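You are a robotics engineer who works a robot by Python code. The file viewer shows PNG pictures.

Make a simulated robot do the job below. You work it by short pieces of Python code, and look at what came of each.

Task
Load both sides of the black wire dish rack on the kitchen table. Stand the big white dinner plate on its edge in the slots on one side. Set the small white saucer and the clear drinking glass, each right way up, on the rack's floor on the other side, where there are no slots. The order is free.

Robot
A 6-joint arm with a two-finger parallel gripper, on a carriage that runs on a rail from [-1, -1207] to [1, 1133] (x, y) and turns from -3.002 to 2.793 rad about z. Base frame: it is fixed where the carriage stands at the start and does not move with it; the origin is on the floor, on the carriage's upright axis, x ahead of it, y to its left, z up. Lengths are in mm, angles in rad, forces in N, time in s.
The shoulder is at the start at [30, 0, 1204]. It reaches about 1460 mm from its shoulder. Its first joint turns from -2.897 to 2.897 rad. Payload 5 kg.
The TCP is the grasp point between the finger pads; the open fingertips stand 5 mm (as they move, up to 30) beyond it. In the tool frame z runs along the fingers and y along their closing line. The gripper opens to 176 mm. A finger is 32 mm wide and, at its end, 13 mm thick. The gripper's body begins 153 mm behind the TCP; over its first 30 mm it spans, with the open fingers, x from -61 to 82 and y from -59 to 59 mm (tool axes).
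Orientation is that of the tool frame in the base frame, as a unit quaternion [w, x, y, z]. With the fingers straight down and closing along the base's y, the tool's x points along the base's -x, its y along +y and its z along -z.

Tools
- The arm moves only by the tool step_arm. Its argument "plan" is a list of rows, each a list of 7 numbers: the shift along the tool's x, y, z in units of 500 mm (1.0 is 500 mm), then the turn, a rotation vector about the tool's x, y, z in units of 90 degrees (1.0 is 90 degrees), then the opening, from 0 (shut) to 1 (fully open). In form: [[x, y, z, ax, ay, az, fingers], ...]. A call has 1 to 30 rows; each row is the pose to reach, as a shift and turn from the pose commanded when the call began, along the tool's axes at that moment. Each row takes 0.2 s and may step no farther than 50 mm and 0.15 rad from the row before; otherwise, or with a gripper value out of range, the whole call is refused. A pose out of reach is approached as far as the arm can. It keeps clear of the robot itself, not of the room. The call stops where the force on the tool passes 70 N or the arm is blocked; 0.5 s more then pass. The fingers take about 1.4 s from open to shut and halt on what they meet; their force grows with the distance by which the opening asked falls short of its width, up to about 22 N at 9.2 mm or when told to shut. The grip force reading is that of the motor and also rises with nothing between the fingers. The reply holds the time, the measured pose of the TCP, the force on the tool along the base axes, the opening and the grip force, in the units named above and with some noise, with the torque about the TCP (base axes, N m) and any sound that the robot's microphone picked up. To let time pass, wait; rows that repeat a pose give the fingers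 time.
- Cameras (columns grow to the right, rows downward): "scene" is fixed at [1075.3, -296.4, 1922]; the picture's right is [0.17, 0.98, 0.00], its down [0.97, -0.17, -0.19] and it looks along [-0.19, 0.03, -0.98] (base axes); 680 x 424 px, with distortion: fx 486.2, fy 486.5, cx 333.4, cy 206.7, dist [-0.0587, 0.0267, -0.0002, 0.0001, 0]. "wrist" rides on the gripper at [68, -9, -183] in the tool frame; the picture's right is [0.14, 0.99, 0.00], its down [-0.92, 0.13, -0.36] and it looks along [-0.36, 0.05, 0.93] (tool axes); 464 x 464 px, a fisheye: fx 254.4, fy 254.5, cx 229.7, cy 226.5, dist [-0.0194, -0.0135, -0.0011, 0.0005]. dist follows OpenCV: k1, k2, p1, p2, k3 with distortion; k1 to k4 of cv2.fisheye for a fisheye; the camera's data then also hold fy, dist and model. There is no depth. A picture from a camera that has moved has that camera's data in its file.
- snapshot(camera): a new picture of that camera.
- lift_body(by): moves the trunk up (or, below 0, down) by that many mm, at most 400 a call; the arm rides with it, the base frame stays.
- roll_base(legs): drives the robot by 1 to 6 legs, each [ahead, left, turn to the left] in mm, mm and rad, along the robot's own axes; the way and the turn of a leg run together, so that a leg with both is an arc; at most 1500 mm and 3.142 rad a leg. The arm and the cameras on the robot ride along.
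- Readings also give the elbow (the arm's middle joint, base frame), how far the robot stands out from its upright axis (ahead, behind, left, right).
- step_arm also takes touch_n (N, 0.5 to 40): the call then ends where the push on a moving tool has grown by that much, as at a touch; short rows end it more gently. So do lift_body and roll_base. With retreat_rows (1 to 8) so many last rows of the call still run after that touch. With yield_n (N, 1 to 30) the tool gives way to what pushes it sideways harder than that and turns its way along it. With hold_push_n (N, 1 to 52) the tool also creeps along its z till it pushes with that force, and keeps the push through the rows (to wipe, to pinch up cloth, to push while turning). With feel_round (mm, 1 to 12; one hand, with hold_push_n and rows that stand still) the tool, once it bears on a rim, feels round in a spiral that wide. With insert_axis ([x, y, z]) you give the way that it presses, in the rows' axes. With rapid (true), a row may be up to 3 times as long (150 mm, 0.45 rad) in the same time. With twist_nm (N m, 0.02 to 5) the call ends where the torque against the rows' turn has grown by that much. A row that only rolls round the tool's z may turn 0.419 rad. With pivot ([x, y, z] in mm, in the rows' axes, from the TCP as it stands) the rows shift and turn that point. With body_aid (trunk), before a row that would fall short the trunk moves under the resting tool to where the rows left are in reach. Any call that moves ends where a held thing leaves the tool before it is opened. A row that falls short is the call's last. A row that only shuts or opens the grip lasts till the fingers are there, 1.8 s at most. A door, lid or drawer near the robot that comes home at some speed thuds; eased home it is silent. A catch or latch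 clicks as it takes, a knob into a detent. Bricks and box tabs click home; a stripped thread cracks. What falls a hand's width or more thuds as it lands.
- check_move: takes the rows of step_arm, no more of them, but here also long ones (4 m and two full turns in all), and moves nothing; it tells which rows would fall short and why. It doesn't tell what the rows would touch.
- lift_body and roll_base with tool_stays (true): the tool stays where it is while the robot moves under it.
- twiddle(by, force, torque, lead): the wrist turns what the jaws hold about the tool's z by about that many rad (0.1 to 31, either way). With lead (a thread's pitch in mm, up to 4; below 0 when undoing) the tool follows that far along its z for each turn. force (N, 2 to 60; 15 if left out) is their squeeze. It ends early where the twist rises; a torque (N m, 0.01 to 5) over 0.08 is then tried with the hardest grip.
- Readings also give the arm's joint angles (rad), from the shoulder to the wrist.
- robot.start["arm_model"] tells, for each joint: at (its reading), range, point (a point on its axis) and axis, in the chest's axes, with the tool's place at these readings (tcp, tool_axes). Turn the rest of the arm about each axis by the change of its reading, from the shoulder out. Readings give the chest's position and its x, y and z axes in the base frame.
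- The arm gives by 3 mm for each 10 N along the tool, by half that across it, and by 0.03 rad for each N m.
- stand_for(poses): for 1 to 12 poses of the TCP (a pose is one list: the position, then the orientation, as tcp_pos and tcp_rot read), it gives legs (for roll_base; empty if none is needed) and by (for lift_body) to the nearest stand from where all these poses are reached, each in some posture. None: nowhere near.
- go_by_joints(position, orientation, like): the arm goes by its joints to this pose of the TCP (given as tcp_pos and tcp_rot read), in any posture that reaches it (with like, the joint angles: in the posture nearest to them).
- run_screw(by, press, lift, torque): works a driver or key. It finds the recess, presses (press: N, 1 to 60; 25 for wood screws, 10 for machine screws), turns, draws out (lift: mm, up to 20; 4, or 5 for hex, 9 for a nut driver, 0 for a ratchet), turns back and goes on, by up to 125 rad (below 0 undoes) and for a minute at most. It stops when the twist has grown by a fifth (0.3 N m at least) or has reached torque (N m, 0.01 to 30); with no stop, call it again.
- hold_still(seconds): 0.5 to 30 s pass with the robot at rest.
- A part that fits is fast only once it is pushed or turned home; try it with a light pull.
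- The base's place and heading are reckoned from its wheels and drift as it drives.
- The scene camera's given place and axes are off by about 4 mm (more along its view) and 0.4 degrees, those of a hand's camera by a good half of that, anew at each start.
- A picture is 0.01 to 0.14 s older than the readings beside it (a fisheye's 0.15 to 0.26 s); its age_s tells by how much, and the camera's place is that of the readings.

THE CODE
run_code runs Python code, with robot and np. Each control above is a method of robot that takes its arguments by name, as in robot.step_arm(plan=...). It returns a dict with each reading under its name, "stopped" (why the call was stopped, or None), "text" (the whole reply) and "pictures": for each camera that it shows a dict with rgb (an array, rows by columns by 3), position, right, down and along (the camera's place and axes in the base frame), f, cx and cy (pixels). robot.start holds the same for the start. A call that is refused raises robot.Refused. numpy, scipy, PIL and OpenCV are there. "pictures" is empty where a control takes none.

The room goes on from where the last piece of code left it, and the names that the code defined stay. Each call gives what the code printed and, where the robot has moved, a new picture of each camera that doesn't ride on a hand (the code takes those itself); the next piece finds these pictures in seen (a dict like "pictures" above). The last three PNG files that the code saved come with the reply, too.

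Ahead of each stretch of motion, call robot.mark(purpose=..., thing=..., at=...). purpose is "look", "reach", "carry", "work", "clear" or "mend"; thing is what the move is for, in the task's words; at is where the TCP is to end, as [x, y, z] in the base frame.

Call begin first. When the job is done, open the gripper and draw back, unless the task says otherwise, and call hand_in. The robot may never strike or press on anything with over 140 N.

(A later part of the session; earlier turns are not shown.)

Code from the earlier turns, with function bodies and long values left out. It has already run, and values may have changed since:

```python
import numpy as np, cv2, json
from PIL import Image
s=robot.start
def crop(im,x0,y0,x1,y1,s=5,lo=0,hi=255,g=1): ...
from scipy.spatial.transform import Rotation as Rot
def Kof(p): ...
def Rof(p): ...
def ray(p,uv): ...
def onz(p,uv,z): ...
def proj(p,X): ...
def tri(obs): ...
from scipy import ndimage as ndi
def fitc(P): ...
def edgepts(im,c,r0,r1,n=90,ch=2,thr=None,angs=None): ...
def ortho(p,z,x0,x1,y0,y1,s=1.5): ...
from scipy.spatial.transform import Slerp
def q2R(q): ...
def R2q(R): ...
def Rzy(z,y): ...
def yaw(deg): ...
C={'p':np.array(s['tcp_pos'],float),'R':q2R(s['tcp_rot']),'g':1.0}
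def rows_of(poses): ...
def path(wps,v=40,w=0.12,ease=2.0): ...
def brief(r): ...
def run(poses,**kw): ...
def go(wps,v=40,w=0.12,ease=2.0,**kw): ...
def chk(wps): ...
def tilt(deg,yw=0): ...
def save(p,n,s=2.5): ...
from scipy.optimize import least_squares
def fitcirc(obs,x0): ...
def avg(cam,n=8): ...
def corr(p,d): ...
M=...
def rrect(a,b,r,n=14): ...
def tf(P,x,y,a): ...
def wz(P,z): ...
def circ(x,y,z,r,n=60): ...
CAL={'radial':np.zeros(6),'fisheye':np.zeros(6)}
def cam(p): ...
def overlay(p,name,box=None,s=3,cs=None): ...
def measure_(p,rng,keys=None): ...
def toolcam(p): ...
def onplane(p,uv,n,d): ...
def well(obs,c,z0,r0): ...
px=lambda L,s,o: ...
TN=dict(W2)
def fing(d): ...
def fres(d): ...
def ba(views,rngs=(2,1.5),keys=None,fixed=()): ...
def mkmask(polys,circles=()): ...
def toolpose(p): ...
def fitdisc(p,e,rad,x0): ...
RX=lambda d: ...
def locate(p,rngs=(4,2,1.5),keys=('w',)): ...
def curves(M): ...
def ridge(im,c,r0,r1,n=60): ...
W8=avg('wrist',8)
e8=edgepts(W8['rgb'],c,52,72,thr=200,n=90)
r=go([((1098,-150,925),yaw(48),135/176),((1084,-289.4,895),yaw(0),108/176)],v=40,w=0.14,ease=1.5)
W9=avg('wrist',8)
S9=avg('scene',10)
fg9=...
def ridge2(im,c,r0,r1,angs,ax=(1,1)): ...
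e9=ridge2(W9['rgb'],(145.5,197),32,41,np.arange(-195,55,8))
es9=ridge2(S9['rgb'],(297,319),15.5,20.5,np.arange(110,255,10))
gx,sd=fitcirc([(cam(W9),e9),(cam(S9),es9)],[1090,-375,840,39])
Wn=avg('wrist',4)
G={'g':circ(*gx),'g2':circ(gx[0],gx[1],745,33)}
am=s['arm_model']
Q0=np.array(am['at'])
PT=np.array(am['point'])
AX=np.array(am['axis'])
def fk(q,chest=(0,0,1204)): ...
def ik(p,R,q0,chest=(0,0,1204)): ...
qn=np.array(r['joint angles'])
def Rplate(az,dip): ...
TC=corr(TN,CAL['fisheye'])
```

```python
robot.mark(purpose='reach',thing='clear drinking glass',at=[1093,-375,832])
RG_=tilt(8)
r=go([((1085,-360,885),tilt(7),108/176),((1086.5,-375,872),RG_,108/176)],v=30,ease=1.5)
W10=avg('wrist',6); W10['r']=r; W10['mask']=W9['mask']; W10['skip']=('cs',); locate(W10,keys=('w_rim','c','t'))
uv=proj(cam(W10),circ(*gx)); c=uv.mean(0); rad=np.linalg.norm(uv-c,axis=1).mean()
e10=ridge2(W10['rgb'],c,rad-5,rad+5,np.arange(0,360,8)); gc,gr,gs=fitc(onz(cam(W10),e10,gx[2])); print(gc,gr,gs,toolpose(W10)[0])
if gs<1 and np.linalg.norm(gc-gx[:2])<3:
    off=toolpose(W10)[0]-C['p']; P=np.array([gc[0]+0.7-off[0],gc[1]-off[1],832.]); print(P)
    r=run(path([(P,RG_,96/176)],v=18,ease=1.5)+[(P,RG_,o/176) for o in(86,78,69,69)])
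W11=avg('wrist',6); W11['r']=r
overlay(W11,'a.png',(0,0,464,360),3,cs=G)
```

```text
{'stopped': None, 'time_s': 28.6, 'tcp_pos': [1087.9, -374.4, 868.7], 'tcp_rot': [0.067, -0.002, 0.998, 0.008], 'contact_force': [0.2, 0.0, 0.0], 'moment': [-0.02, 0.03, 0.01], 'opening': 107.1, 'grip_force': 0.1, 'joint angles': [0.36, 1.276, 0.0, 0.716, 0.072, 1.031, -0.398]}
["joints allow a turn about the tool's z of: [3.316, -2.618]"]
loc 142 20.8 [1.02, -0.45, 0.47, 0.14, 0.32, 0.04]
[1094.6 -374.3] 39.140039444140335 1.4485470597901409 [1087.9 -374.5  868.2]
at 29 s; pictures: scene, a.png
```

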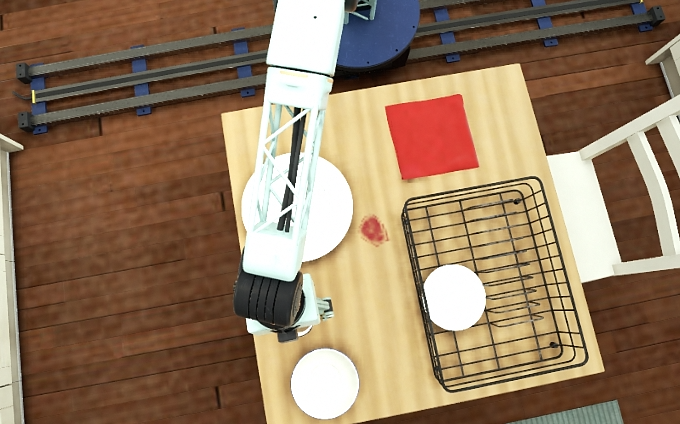

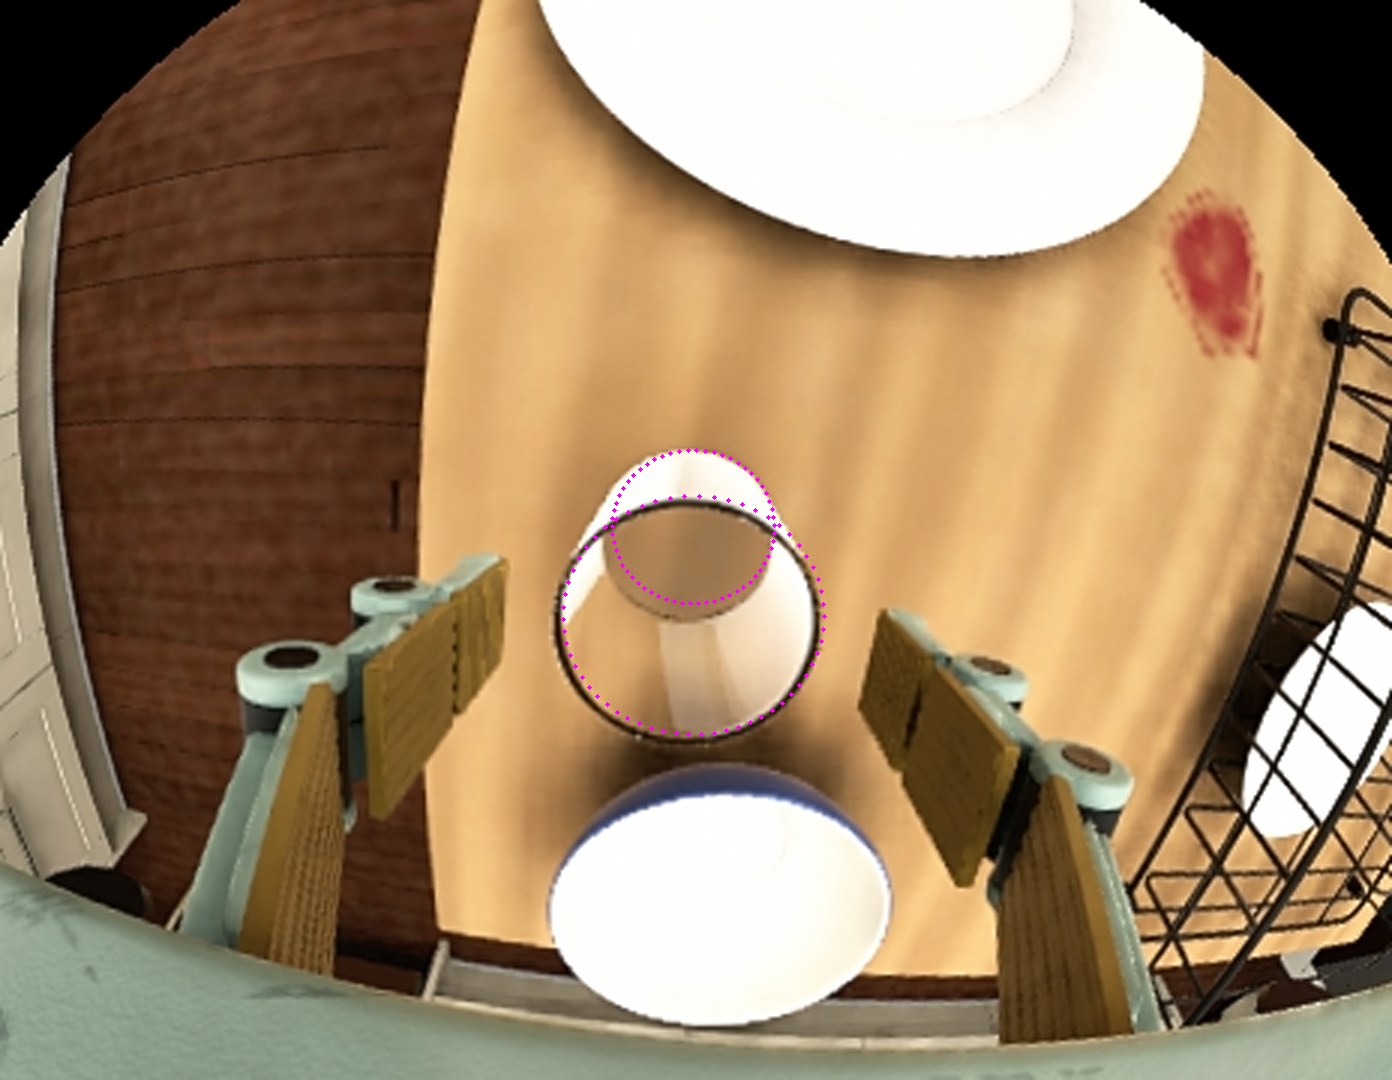

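```python
tp,tR=toolpose(W10); Rm=Rot.concatenate([tR,q2R(r['tcp_rot'])]).mean()
print(np.round(np.degrees((tR*C['R'].inv()).as_rotvec()),2).tolist(),np.round(np.degrees((q2R(r['tcp_rot'])*C['R'].inv()).as_rotvec()),2).tolist())
C.update(p=np.array([1087.3,-374.5,868.5]),R=RX(0.6)*RG_)
def ringfit(p,x,rng=5):
    uv=proj(cam(p),circ(*x)); c=uv.mean(0); G_=p['rgb'].mean(2); out=[]
    for u in uv:
        n=(u-c)/np.linalg.norm(u-c); xy=u+np.arange(-rng,rng,.1)[:,None]*n
        out.append(xy[np.argmin(ndi.map_coordinates(G_,[xy[:,1],xy[:,0]],order=3))])
    Pw=onz(cam(p),out,x[2]); rr=least_squares(lambda a:np.hypot(*(Pw[:,:2]-a[:2]).T)-a[2],[x[0],x[1],x[3]],loss='cauchy',f_scale=.4); return rr.x,np.median(np.abs(rr.fun))
gc,gs=ringfit(W10,gx); print(gc,gs)
robot.mark(purpose='reach',thing='clear drinking glass',at=[1094,-375,832])
P=np.array([gc[0],gc[1],832.])
r=run(path([(P,RG_,96/176)],v=18,ease=1.5)+[(P,RG_,o/176) for o in(86,78,69,69)])
W11=avg('wrist',6); W11['r']=r
overlay(W11,'a.png',(0,0,464,360),3,cs=G)
```

```text
[1.12, 0.5, 0.42] [0.9, 0.32, 0.29]
[1093.8 -374.3   38.8] 0.1019496100194246
{'stopped': None, 'time_s': 31.2, 'tcp_pos': [1095.0, -375.2, 831.9], 'tcp_rot': [0.069, -0.001, 0.998, 0.0], 'contact_force': [0.3, -0.3, -0.2], 'moment': [0.0, 0.01, -0.06], 'opening': 77.1, 'grip_force': 16.6, 'joint angles': [0.353, 1.321, 0.0, 0.688, 0.056, 1.005, -0.38]}
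['mean force: [0.25, -0.19, -0.01]', "joints allow a turn about the tool's z of: [3.316, -2.618]"]
at 31 s; pictures: scene, a.png
```

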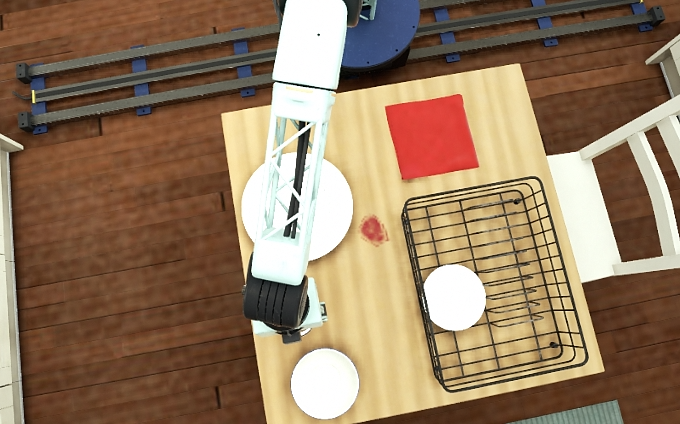

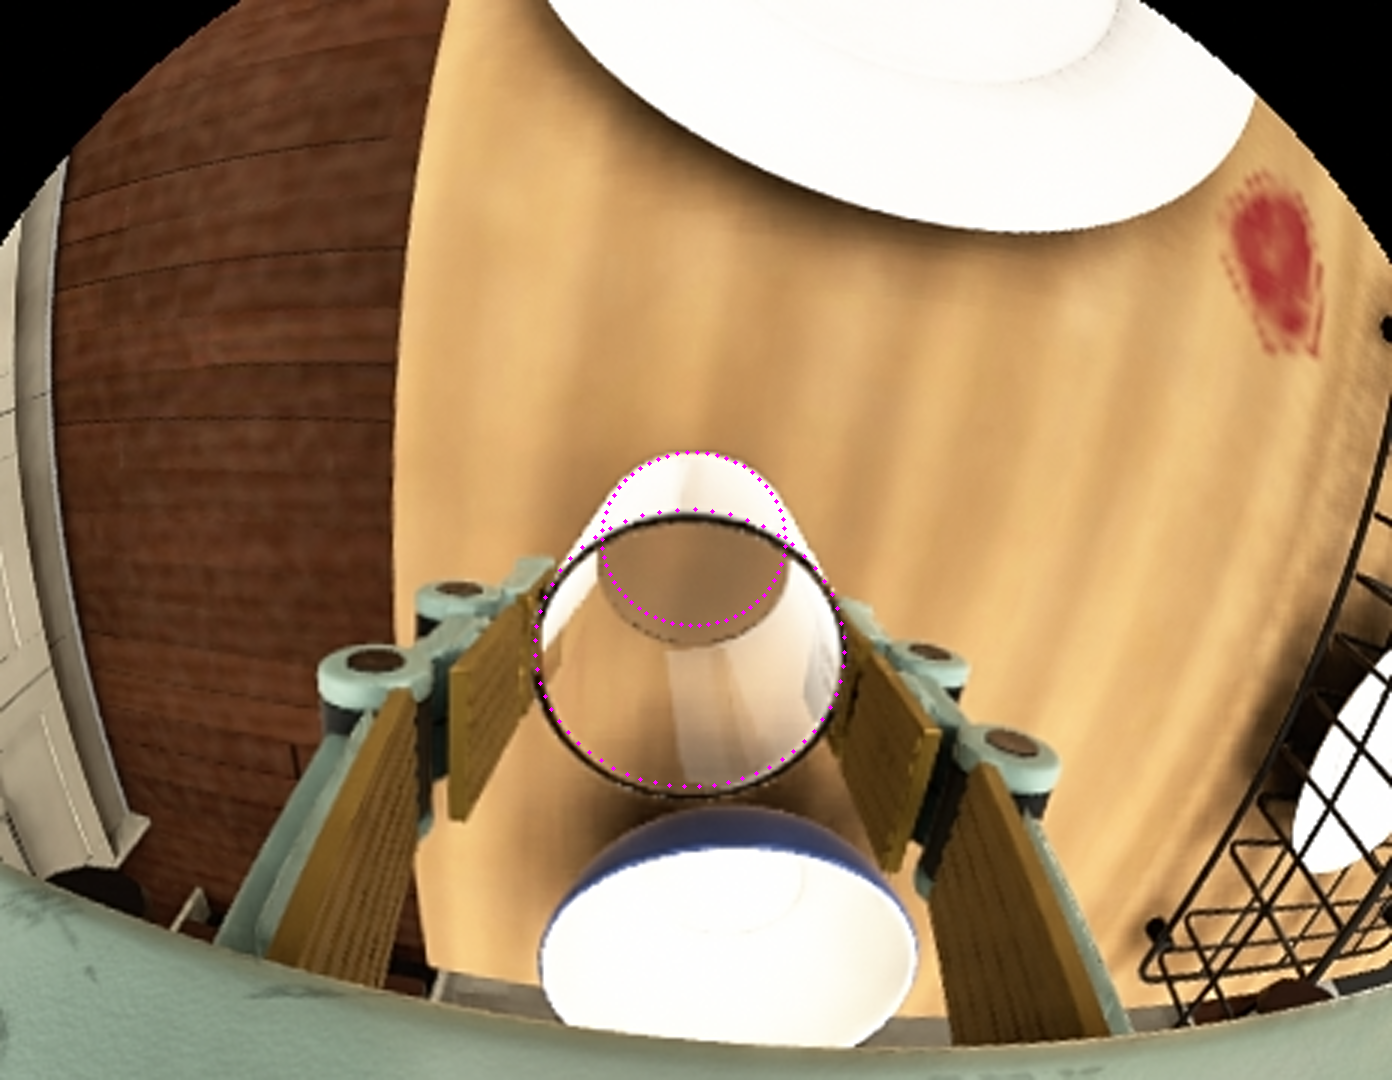

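```python
g=69/176
robot.mark(purpose='carry',thing='clear drinking glass',at=[934,-14,857])
r=go([((1080,-362,880),RG_,g),((1005,-200,980),RG_,g),((945,-40,990),RG_,g),((935,-14,960),RG_,g),((934.5,-14,895),RG_,g)],v=36,ease=3)
W12=avg('wrist',8); W12['r']=r
fg12=[[(200,950),(305,660),(405,570),(560,540),(590,470),(700,435),(800,480),(860,590),(980,650),(1075,750),(1145,1040),(935,1040),(880,890),(830,770),(700,815),(560,770),(470,835),(400,980)]]
W12['mask']=mkmask(fg12); W12['skip']=('cs',); locate(W12)
tp,tR=toolpose(W12); print(tp,np.round(np.degrees((tR*C['R'].inv()).as_rotvec()),2).tolist())
gz=tp[2]+5.5
print(ringfit(W12,[tp[0],tp[1],gz,38.8]))
cs=curves(M); cs['g']=circ(tp[0]-.5,tp[1],gz,38.8); cs['g2']=circ(tp[0]-.5,tp[1],gz-92.5,33.5)
overlay(W12,'a.png',(0,0,464,360),3,cs=cs)
```

```text
{'stopped': None, 'time_s': 35.6, 'tcp_pos': [933.6, -14.2, 896.8], 'tcp_rot': [0.069, -0.001, 0.998, 0.0], 'contact_force': [-0.7, 0.3, -2.1], 'moment': [0.01, -0.05, 0.0], 'opening': 77.1, 'grip_force': 17.2, 'joint angles': [0.017, 0.901, 0.0, 1.588, 0.005, 0.517, -0.023]}
["joints allow a turn about the tool's z of: [2.967, -2.967]"]
loc 192 10.6 [1.28, -0.39, 1.0, 0.05, 0.08, -0.04]
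[933.5 -13.8 895.6] [0.04, 0.23, 0.1]
(array([933.1, -13.7,  39.1]), np.float64(0.1991277859351115))
at 36 s; pictures: scene, a.png
```

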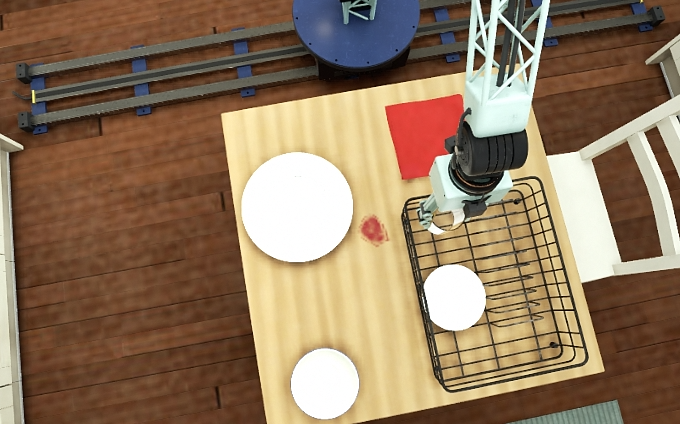

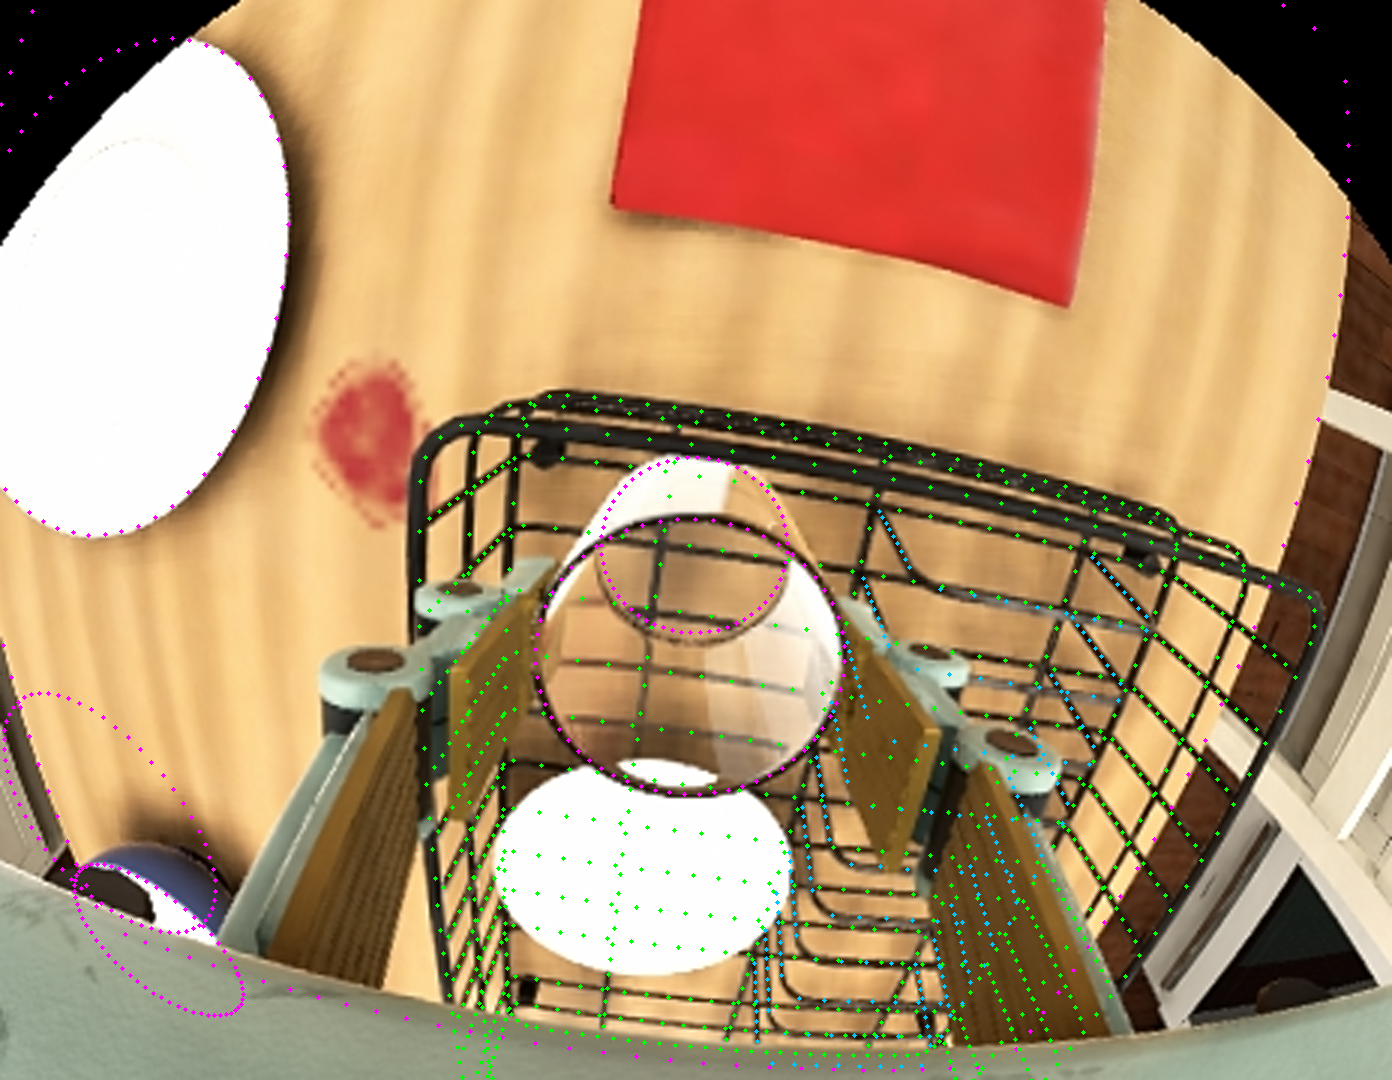

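```python
ps=[(np.array([934.5,-14,z]),RG_,g) for z in(890,885,880,875,870,866,862.5,860,858,856,854,852)]
r=run(ps,touch_n=3)
W13=avg('wrist',8); W13['r']=r; W13['mask']=W12['mask']; W13['skip']=('cs',); locate(W13)
tp,tR=toolpose(W13); print(tp)
cs={'g':circ(933.1,-13.7,863,38.8),'g2':circ(933.1,-13.7,770.3,33.5)}
overlay(W13,'a.png',(0,0,464,360),3,cs=cs)
```

```text
{'stopped': "stopped in row 12: the force on the tool changed by as much as was asked; the commanded pose now lies on the row's line, as far along as the tool got", 'time_s': 38.5, 'tcp_pos': [934.3, -14.3, 857.9], 'tcp_rot': [0.069, -0.001, 0.998, 0.0], 'contact_force': [0.2, 0.3, -1.9], 'moment': [0.0, 0.0, 0.0], 'opening': 77.1, 'grip_force': 17.7, 'joint angles': [0.017, 0.946, 0.0, 1.587, 0.005, 0.471, -0.023]}
["joints allow a turn about the tool's z of: [2.967, -2.967]", "stopped in row 12: the force on the tool changed by as much as was asked; the commanded pose now lies on the row's line, as far along as the tool got"]
loc 204 10.3 [1.39, -0.99, -0.03, 0.12, 0.21, -0.02]
[933.7 -13.9 855.6]
at 39 s; pictures: scene, a.png
```

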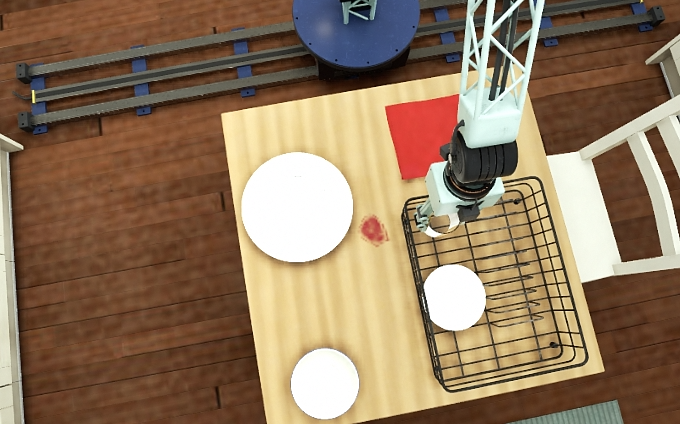

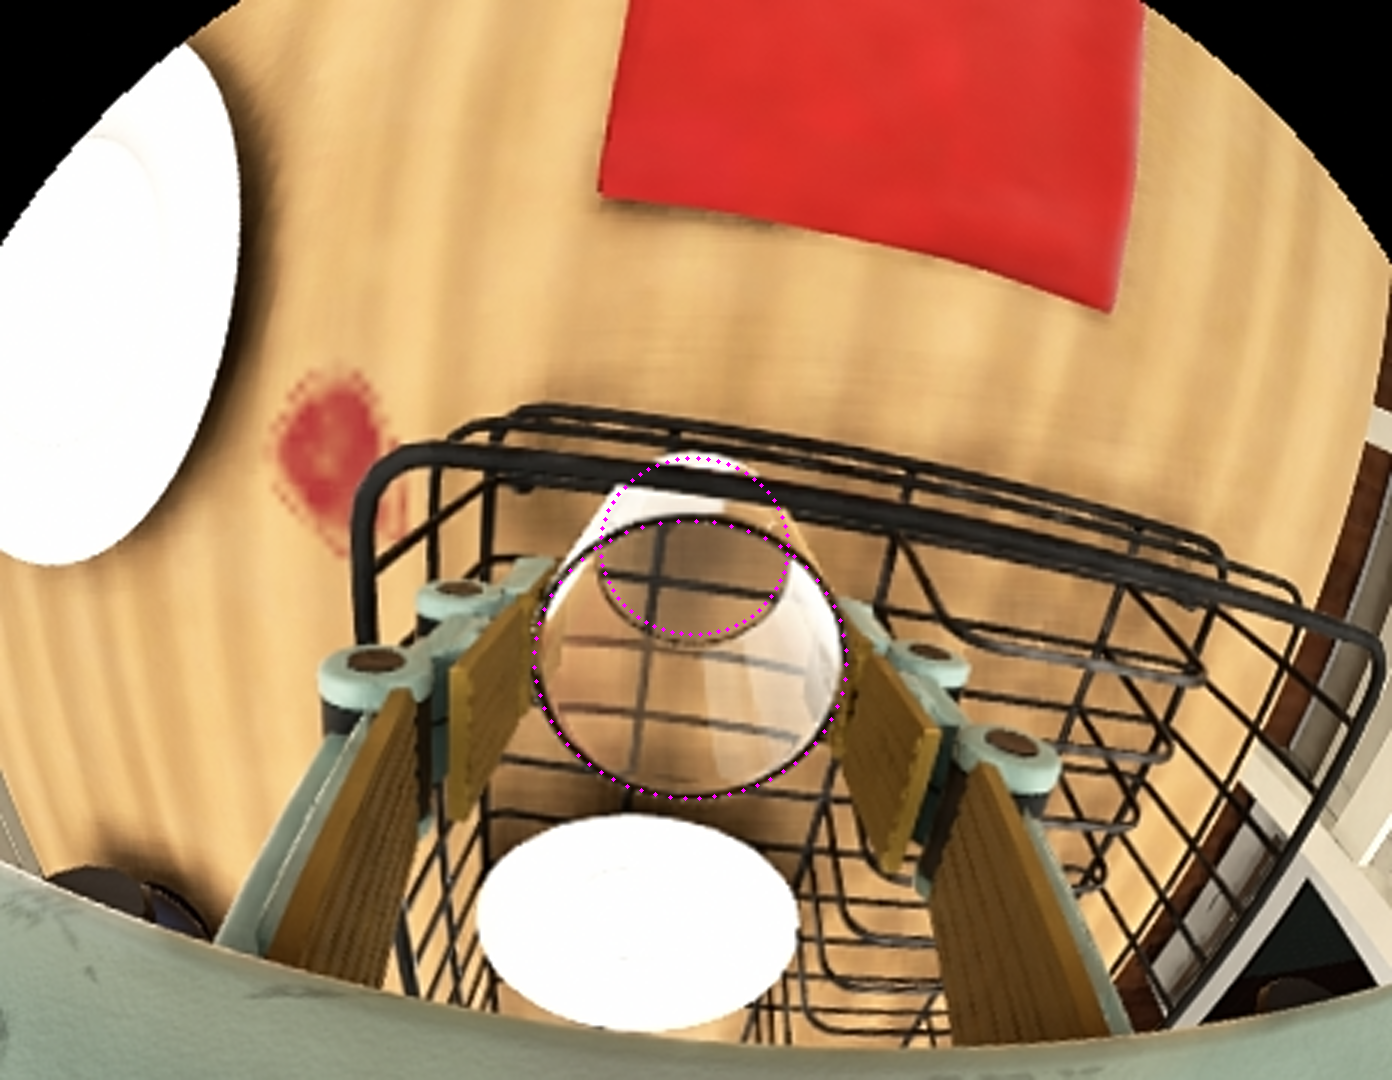

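```python
def shifted(d): t=dict(TC); t['position']=TC['position']-np.array(d); return t
P3=lambda u: px([u],3,(0,0))[0]
print(onplane(TC,px([(464,672),(464,815)],3,(0,0)),(0,1,0),-38.5),onplane(TC,px([(924,735),(882,868)],3,(0,0)),(0,1,0),38.5))
for nm,a,b,c_,d_ in (('k1',(227,595),(460,589),(1141,716),(931,652)),('k2',(87,675),(376,660),(1264,821),(1012,744))):
    print(nm,tri([(TC,P3(a)),(shifted((0,49.4,21.5)),P3(b))])[0],tri([(TC,P3(c_)),(shifted((0,-49.4,21.5)),P3(d_))])[0])
print(onplane(TC,px([(416,597),(460,589),(318,672),(376,660),(518,561),(553,560),(968,668),(1060,765)],3,(0,0)),(1,0,0),18))
Image.fromarray(np.vstack([crop(W11['rgb'],170,0,430,90,5,lo=225),crop(W9['rgb'],100,0,360,100,5,lo=225)])).save('a.png')
Image.fromarray(np.hstack([crop(W13['rgb'],0,0,110,200,6,lo=225),crop(W8['rgb'],354,0,464,200,6,lo=225)])).save('b.png')
e13=edgepts(W13['rgb'],(212.5,307),30,60,thr=200,n=90)
def fitdisc2(obs,x0):
    def f(x):
        n=np.array([x[3],x[4],1.]); return np.concatenate([np.linalg.norm(onplane(cam(p),e,n,n@x[:3])-x[:3],axis=1)-x[5] for p,e in obs])
    rr=least_squares(f,x0,loss='soft_l1',f_scale=.3); print(np.round(rr.x,3).tolist(),np.median(abs(rr.fun))); return rr.x
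fitdisc2([(W8,e8),(W13,e13)],[1112,-13,792,0,0,75])
```

```text
[[ 19.6 -38.5 -74.4]
 [ -7.7 -38.5 -73.1]] [[ 16.5  38.5 -68.5]
 [-12.1  38.5 -67.5]]
k1 [  17.4 -103.8  -43.7] [ 16.9 104.1 -41.8]
k2 [  17.1 -104.9  -91.6] [ 17.3 104.4 -91.8]
[[ 18.  -61.2 -33. ]
 [ 18.  -54.1 -23.1]
 [ 18.  -62.4 -79. ]
 [ 18.  -55.2 -70.7]
 [ 18.  -47.8   9.3]
 [ 18.  -39.4  15.1]
 [ 18.   60.5 -30.7]
 [ 18.   61.3 -78.1]]
[1112.18, -14.08, 792.636, -0.006, 0.045, 74.504] 0.28235114227395997
at 39 s; pictures: a.png, b.png
```

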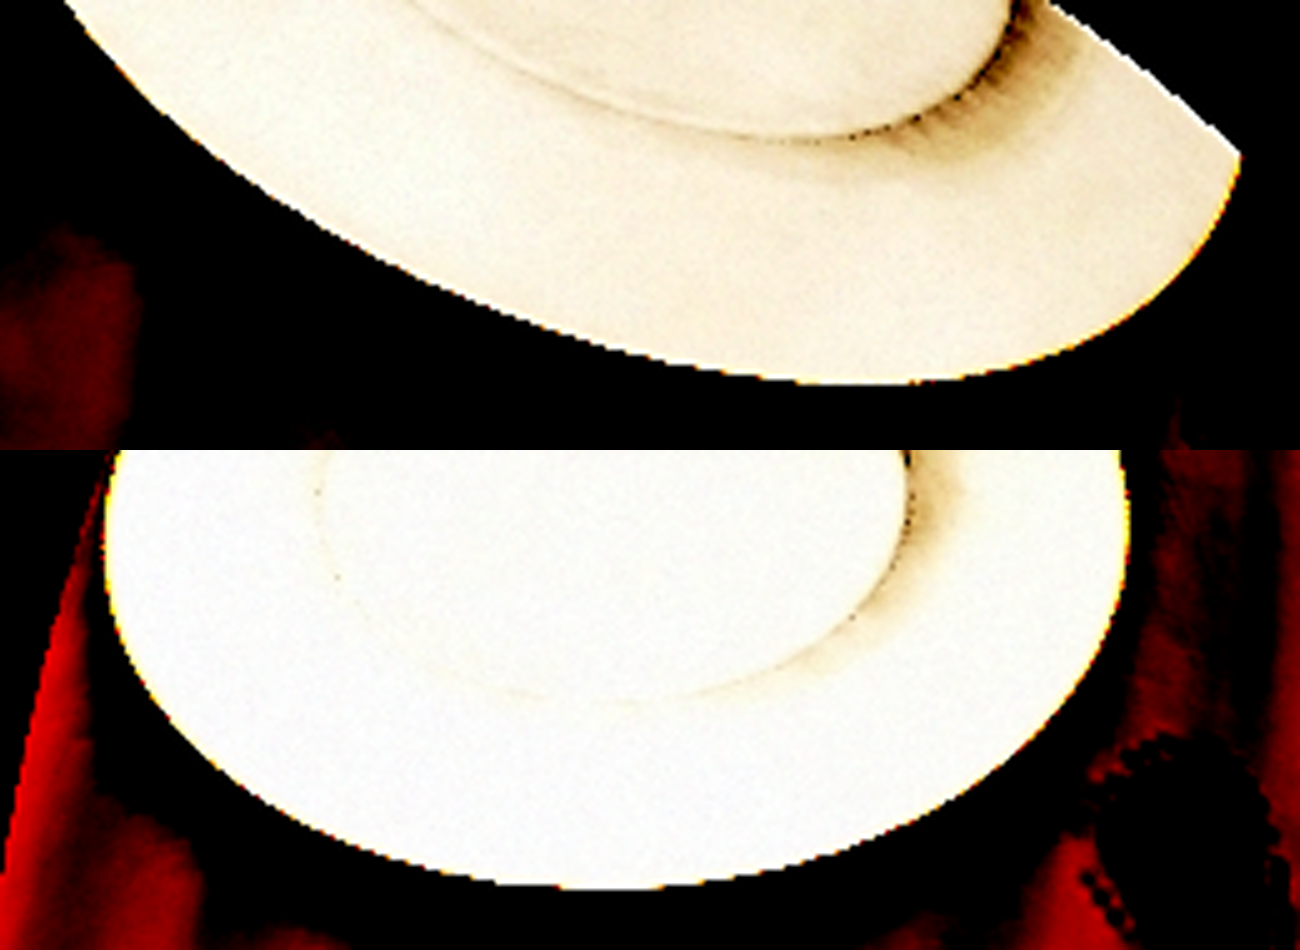

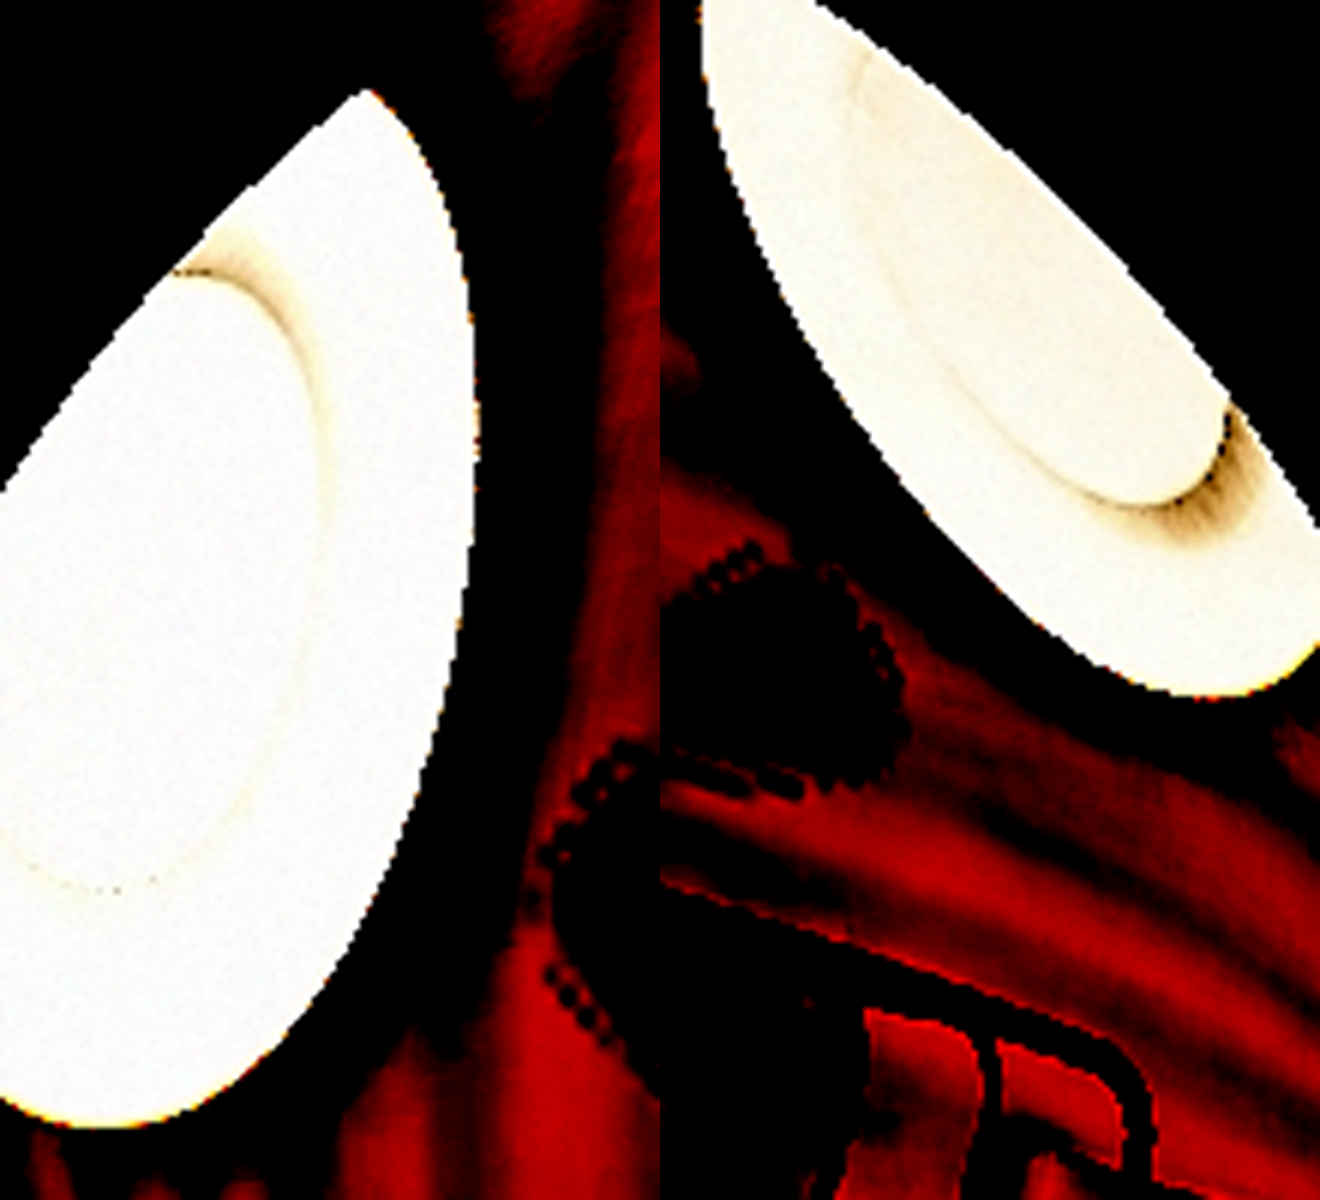

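```python
C.update(p=np.array([934.5,-14,856.5]),R=RG_)
AZ=22; RP,dP=Rplate(AZ,14); PC=np.array([M['px'],M['py'],0])
pre=PC-dP*178+[0,0,780]
wp=[((933,-14,900),RG_,93/176),((915,-70,945),Slerp([0,1],Rot.concatenate([RG_,RP]))(0.08),85/176),(PC-dP*130+[0,0,885],Rplate(AZ,35)[0],35/176),(PC-dP*200+[0,0,815],Rplate(AZ,18)[0],24/176),(pre,RP,24/176)]
chk(wp+[(PC-dP*127+[0,0,778],RP,24/176)])
robot.mark(purpose='clear',thing='clear drinking glass',at=[933,-14,905])
first=[(C['p'].copy(),RG_,80/176),(C['p'].copy(),RG_,93/176)]
sv=dict(C); C['g']=93/176; ps=first+path([((933,-14,905),RG_,93/176)],v=22,ease=1); C.update(sv)
r=run(ps)
W14=avg('wrist',6); W14['r']=r; W14['mask']=np.maximum(W9['mask'],W12['mask']); W14['skip']=('cs',); locate(W14)
print(toolpose(W14)[0],ringfit(W14,[933,-14,863,38.8]))
cs={'g':circ(933.1,-13.7,863,38.8),'g2':circ(933.1,-13.7,770.3,33.5),'p':curves(M)['cp']}
overlay(W14,'a.png',(0,0,464,360),3,cs=cs)
```

```text
every row is in reach
{'stopped': None, 'time_s': 40.8, 'tcp_pos': [932.2, -14.4, 904.5], 'tcp_rot': [0.068, -0.001, 0.998, 0.0], 'contact_force': [0.3, -0.8, 0.9], 'moment': [0.03, -0.01, -0.01], 'opening': 92.2, 'grip_force': 0.0, 'joint angles': [0.016, 0.888, 0.0, 1.592, 0.005, 0.522, -0.021]}
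["joints allow a turn about the tool's z of: [2.967, -2.967]"]
loc 185 12.0 [0.81, -1.72, -0.1, 0.06, 0.09, -0.02]
[931.7 -13.5 903.8] (array([933.2, -13.8,  38.9]), np.float64(0.1333820338495002))
at 41 s; pictures: scene, a.png
```

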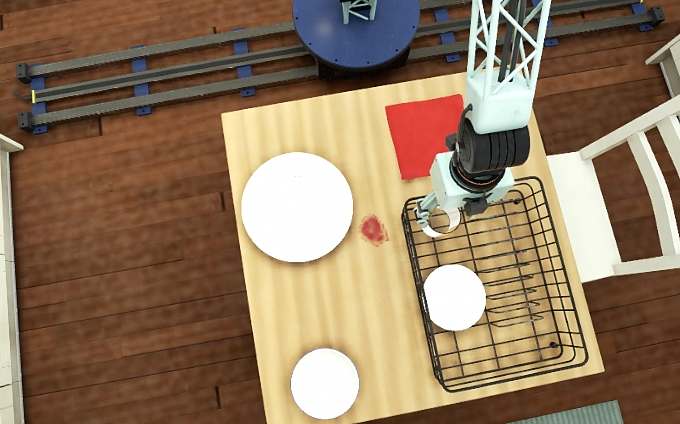

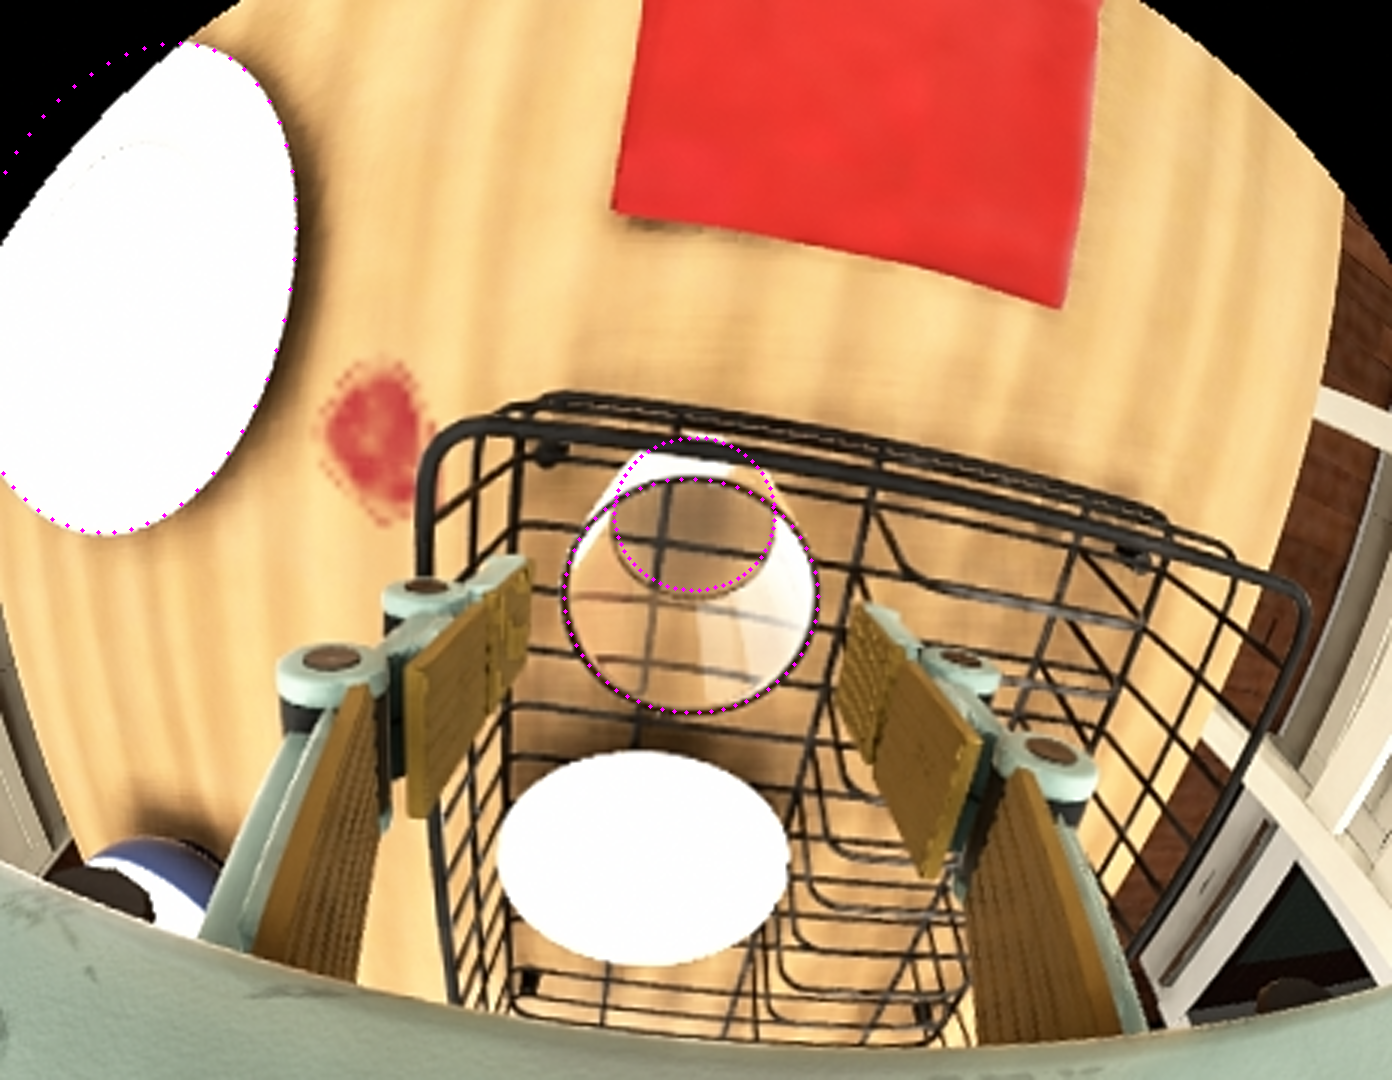

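```python
pre=PC-dP*184+[0,0,790]
robot.mark(purpose='reach',thing='big white dinner plate',at=list(map(float,PC-dP*127+[0,0,778])))
r=go([((915,-70,935),Slerp([0,1],Rot.concatenate([RG_,RP]))(0.08),85/176),(PC-dP*115+[0,0,875],Rplate(AZ,33)[0],30/176),(PC-dP*187+[0,0,815],Rplate(AZ,18)[0],24/176),(pre,RP,24/176)],v=42,w=0.13,ease=2.5)
W15=avg('wrist',8); W15['r']=r
cs=curves(M); cs.pop('cs'); cs['foot']=circ(M['px'],M['py'],M['tz'],82)
overlay(W15,'a.png',(0,0,464,360),3,cs=cs)
Image.fromarray(crop(W15['rgb'],160,50,300,330,5)).save('b.png')
print(C['p'],R2q(C['R']),r['chest position'])
```

```text
{'stopped': None, 'time_s': 44.7, 'tcp_pos': [764.4, -503.8, 790.8], 'tcp_rot': [0.116, 0.149, 0.775, 0.603], 'contact_force': [0.3, -0.2, -0.3], 'moment': [0.03, -0.03, 0.0], 'opening': 24.4, 'grip_force': 0.0, 'joint angles': [0.918, 1.543, 0.0, 0.826, 1.005, 1.745, -0.916]}
["joints allow a turn about the tool's z of: [3.84, -2.094]"]
[ 763.8 -503.4  790. ] [np.float64(0.11747374759893024), np.float64(0.15035954024161255), np.float64(0.7735327765894375), np.float64(0.6043500399811593)] [0.2, -0.3, 1204.7]
at 45 s; pictures: scene, a.png, b.png
```

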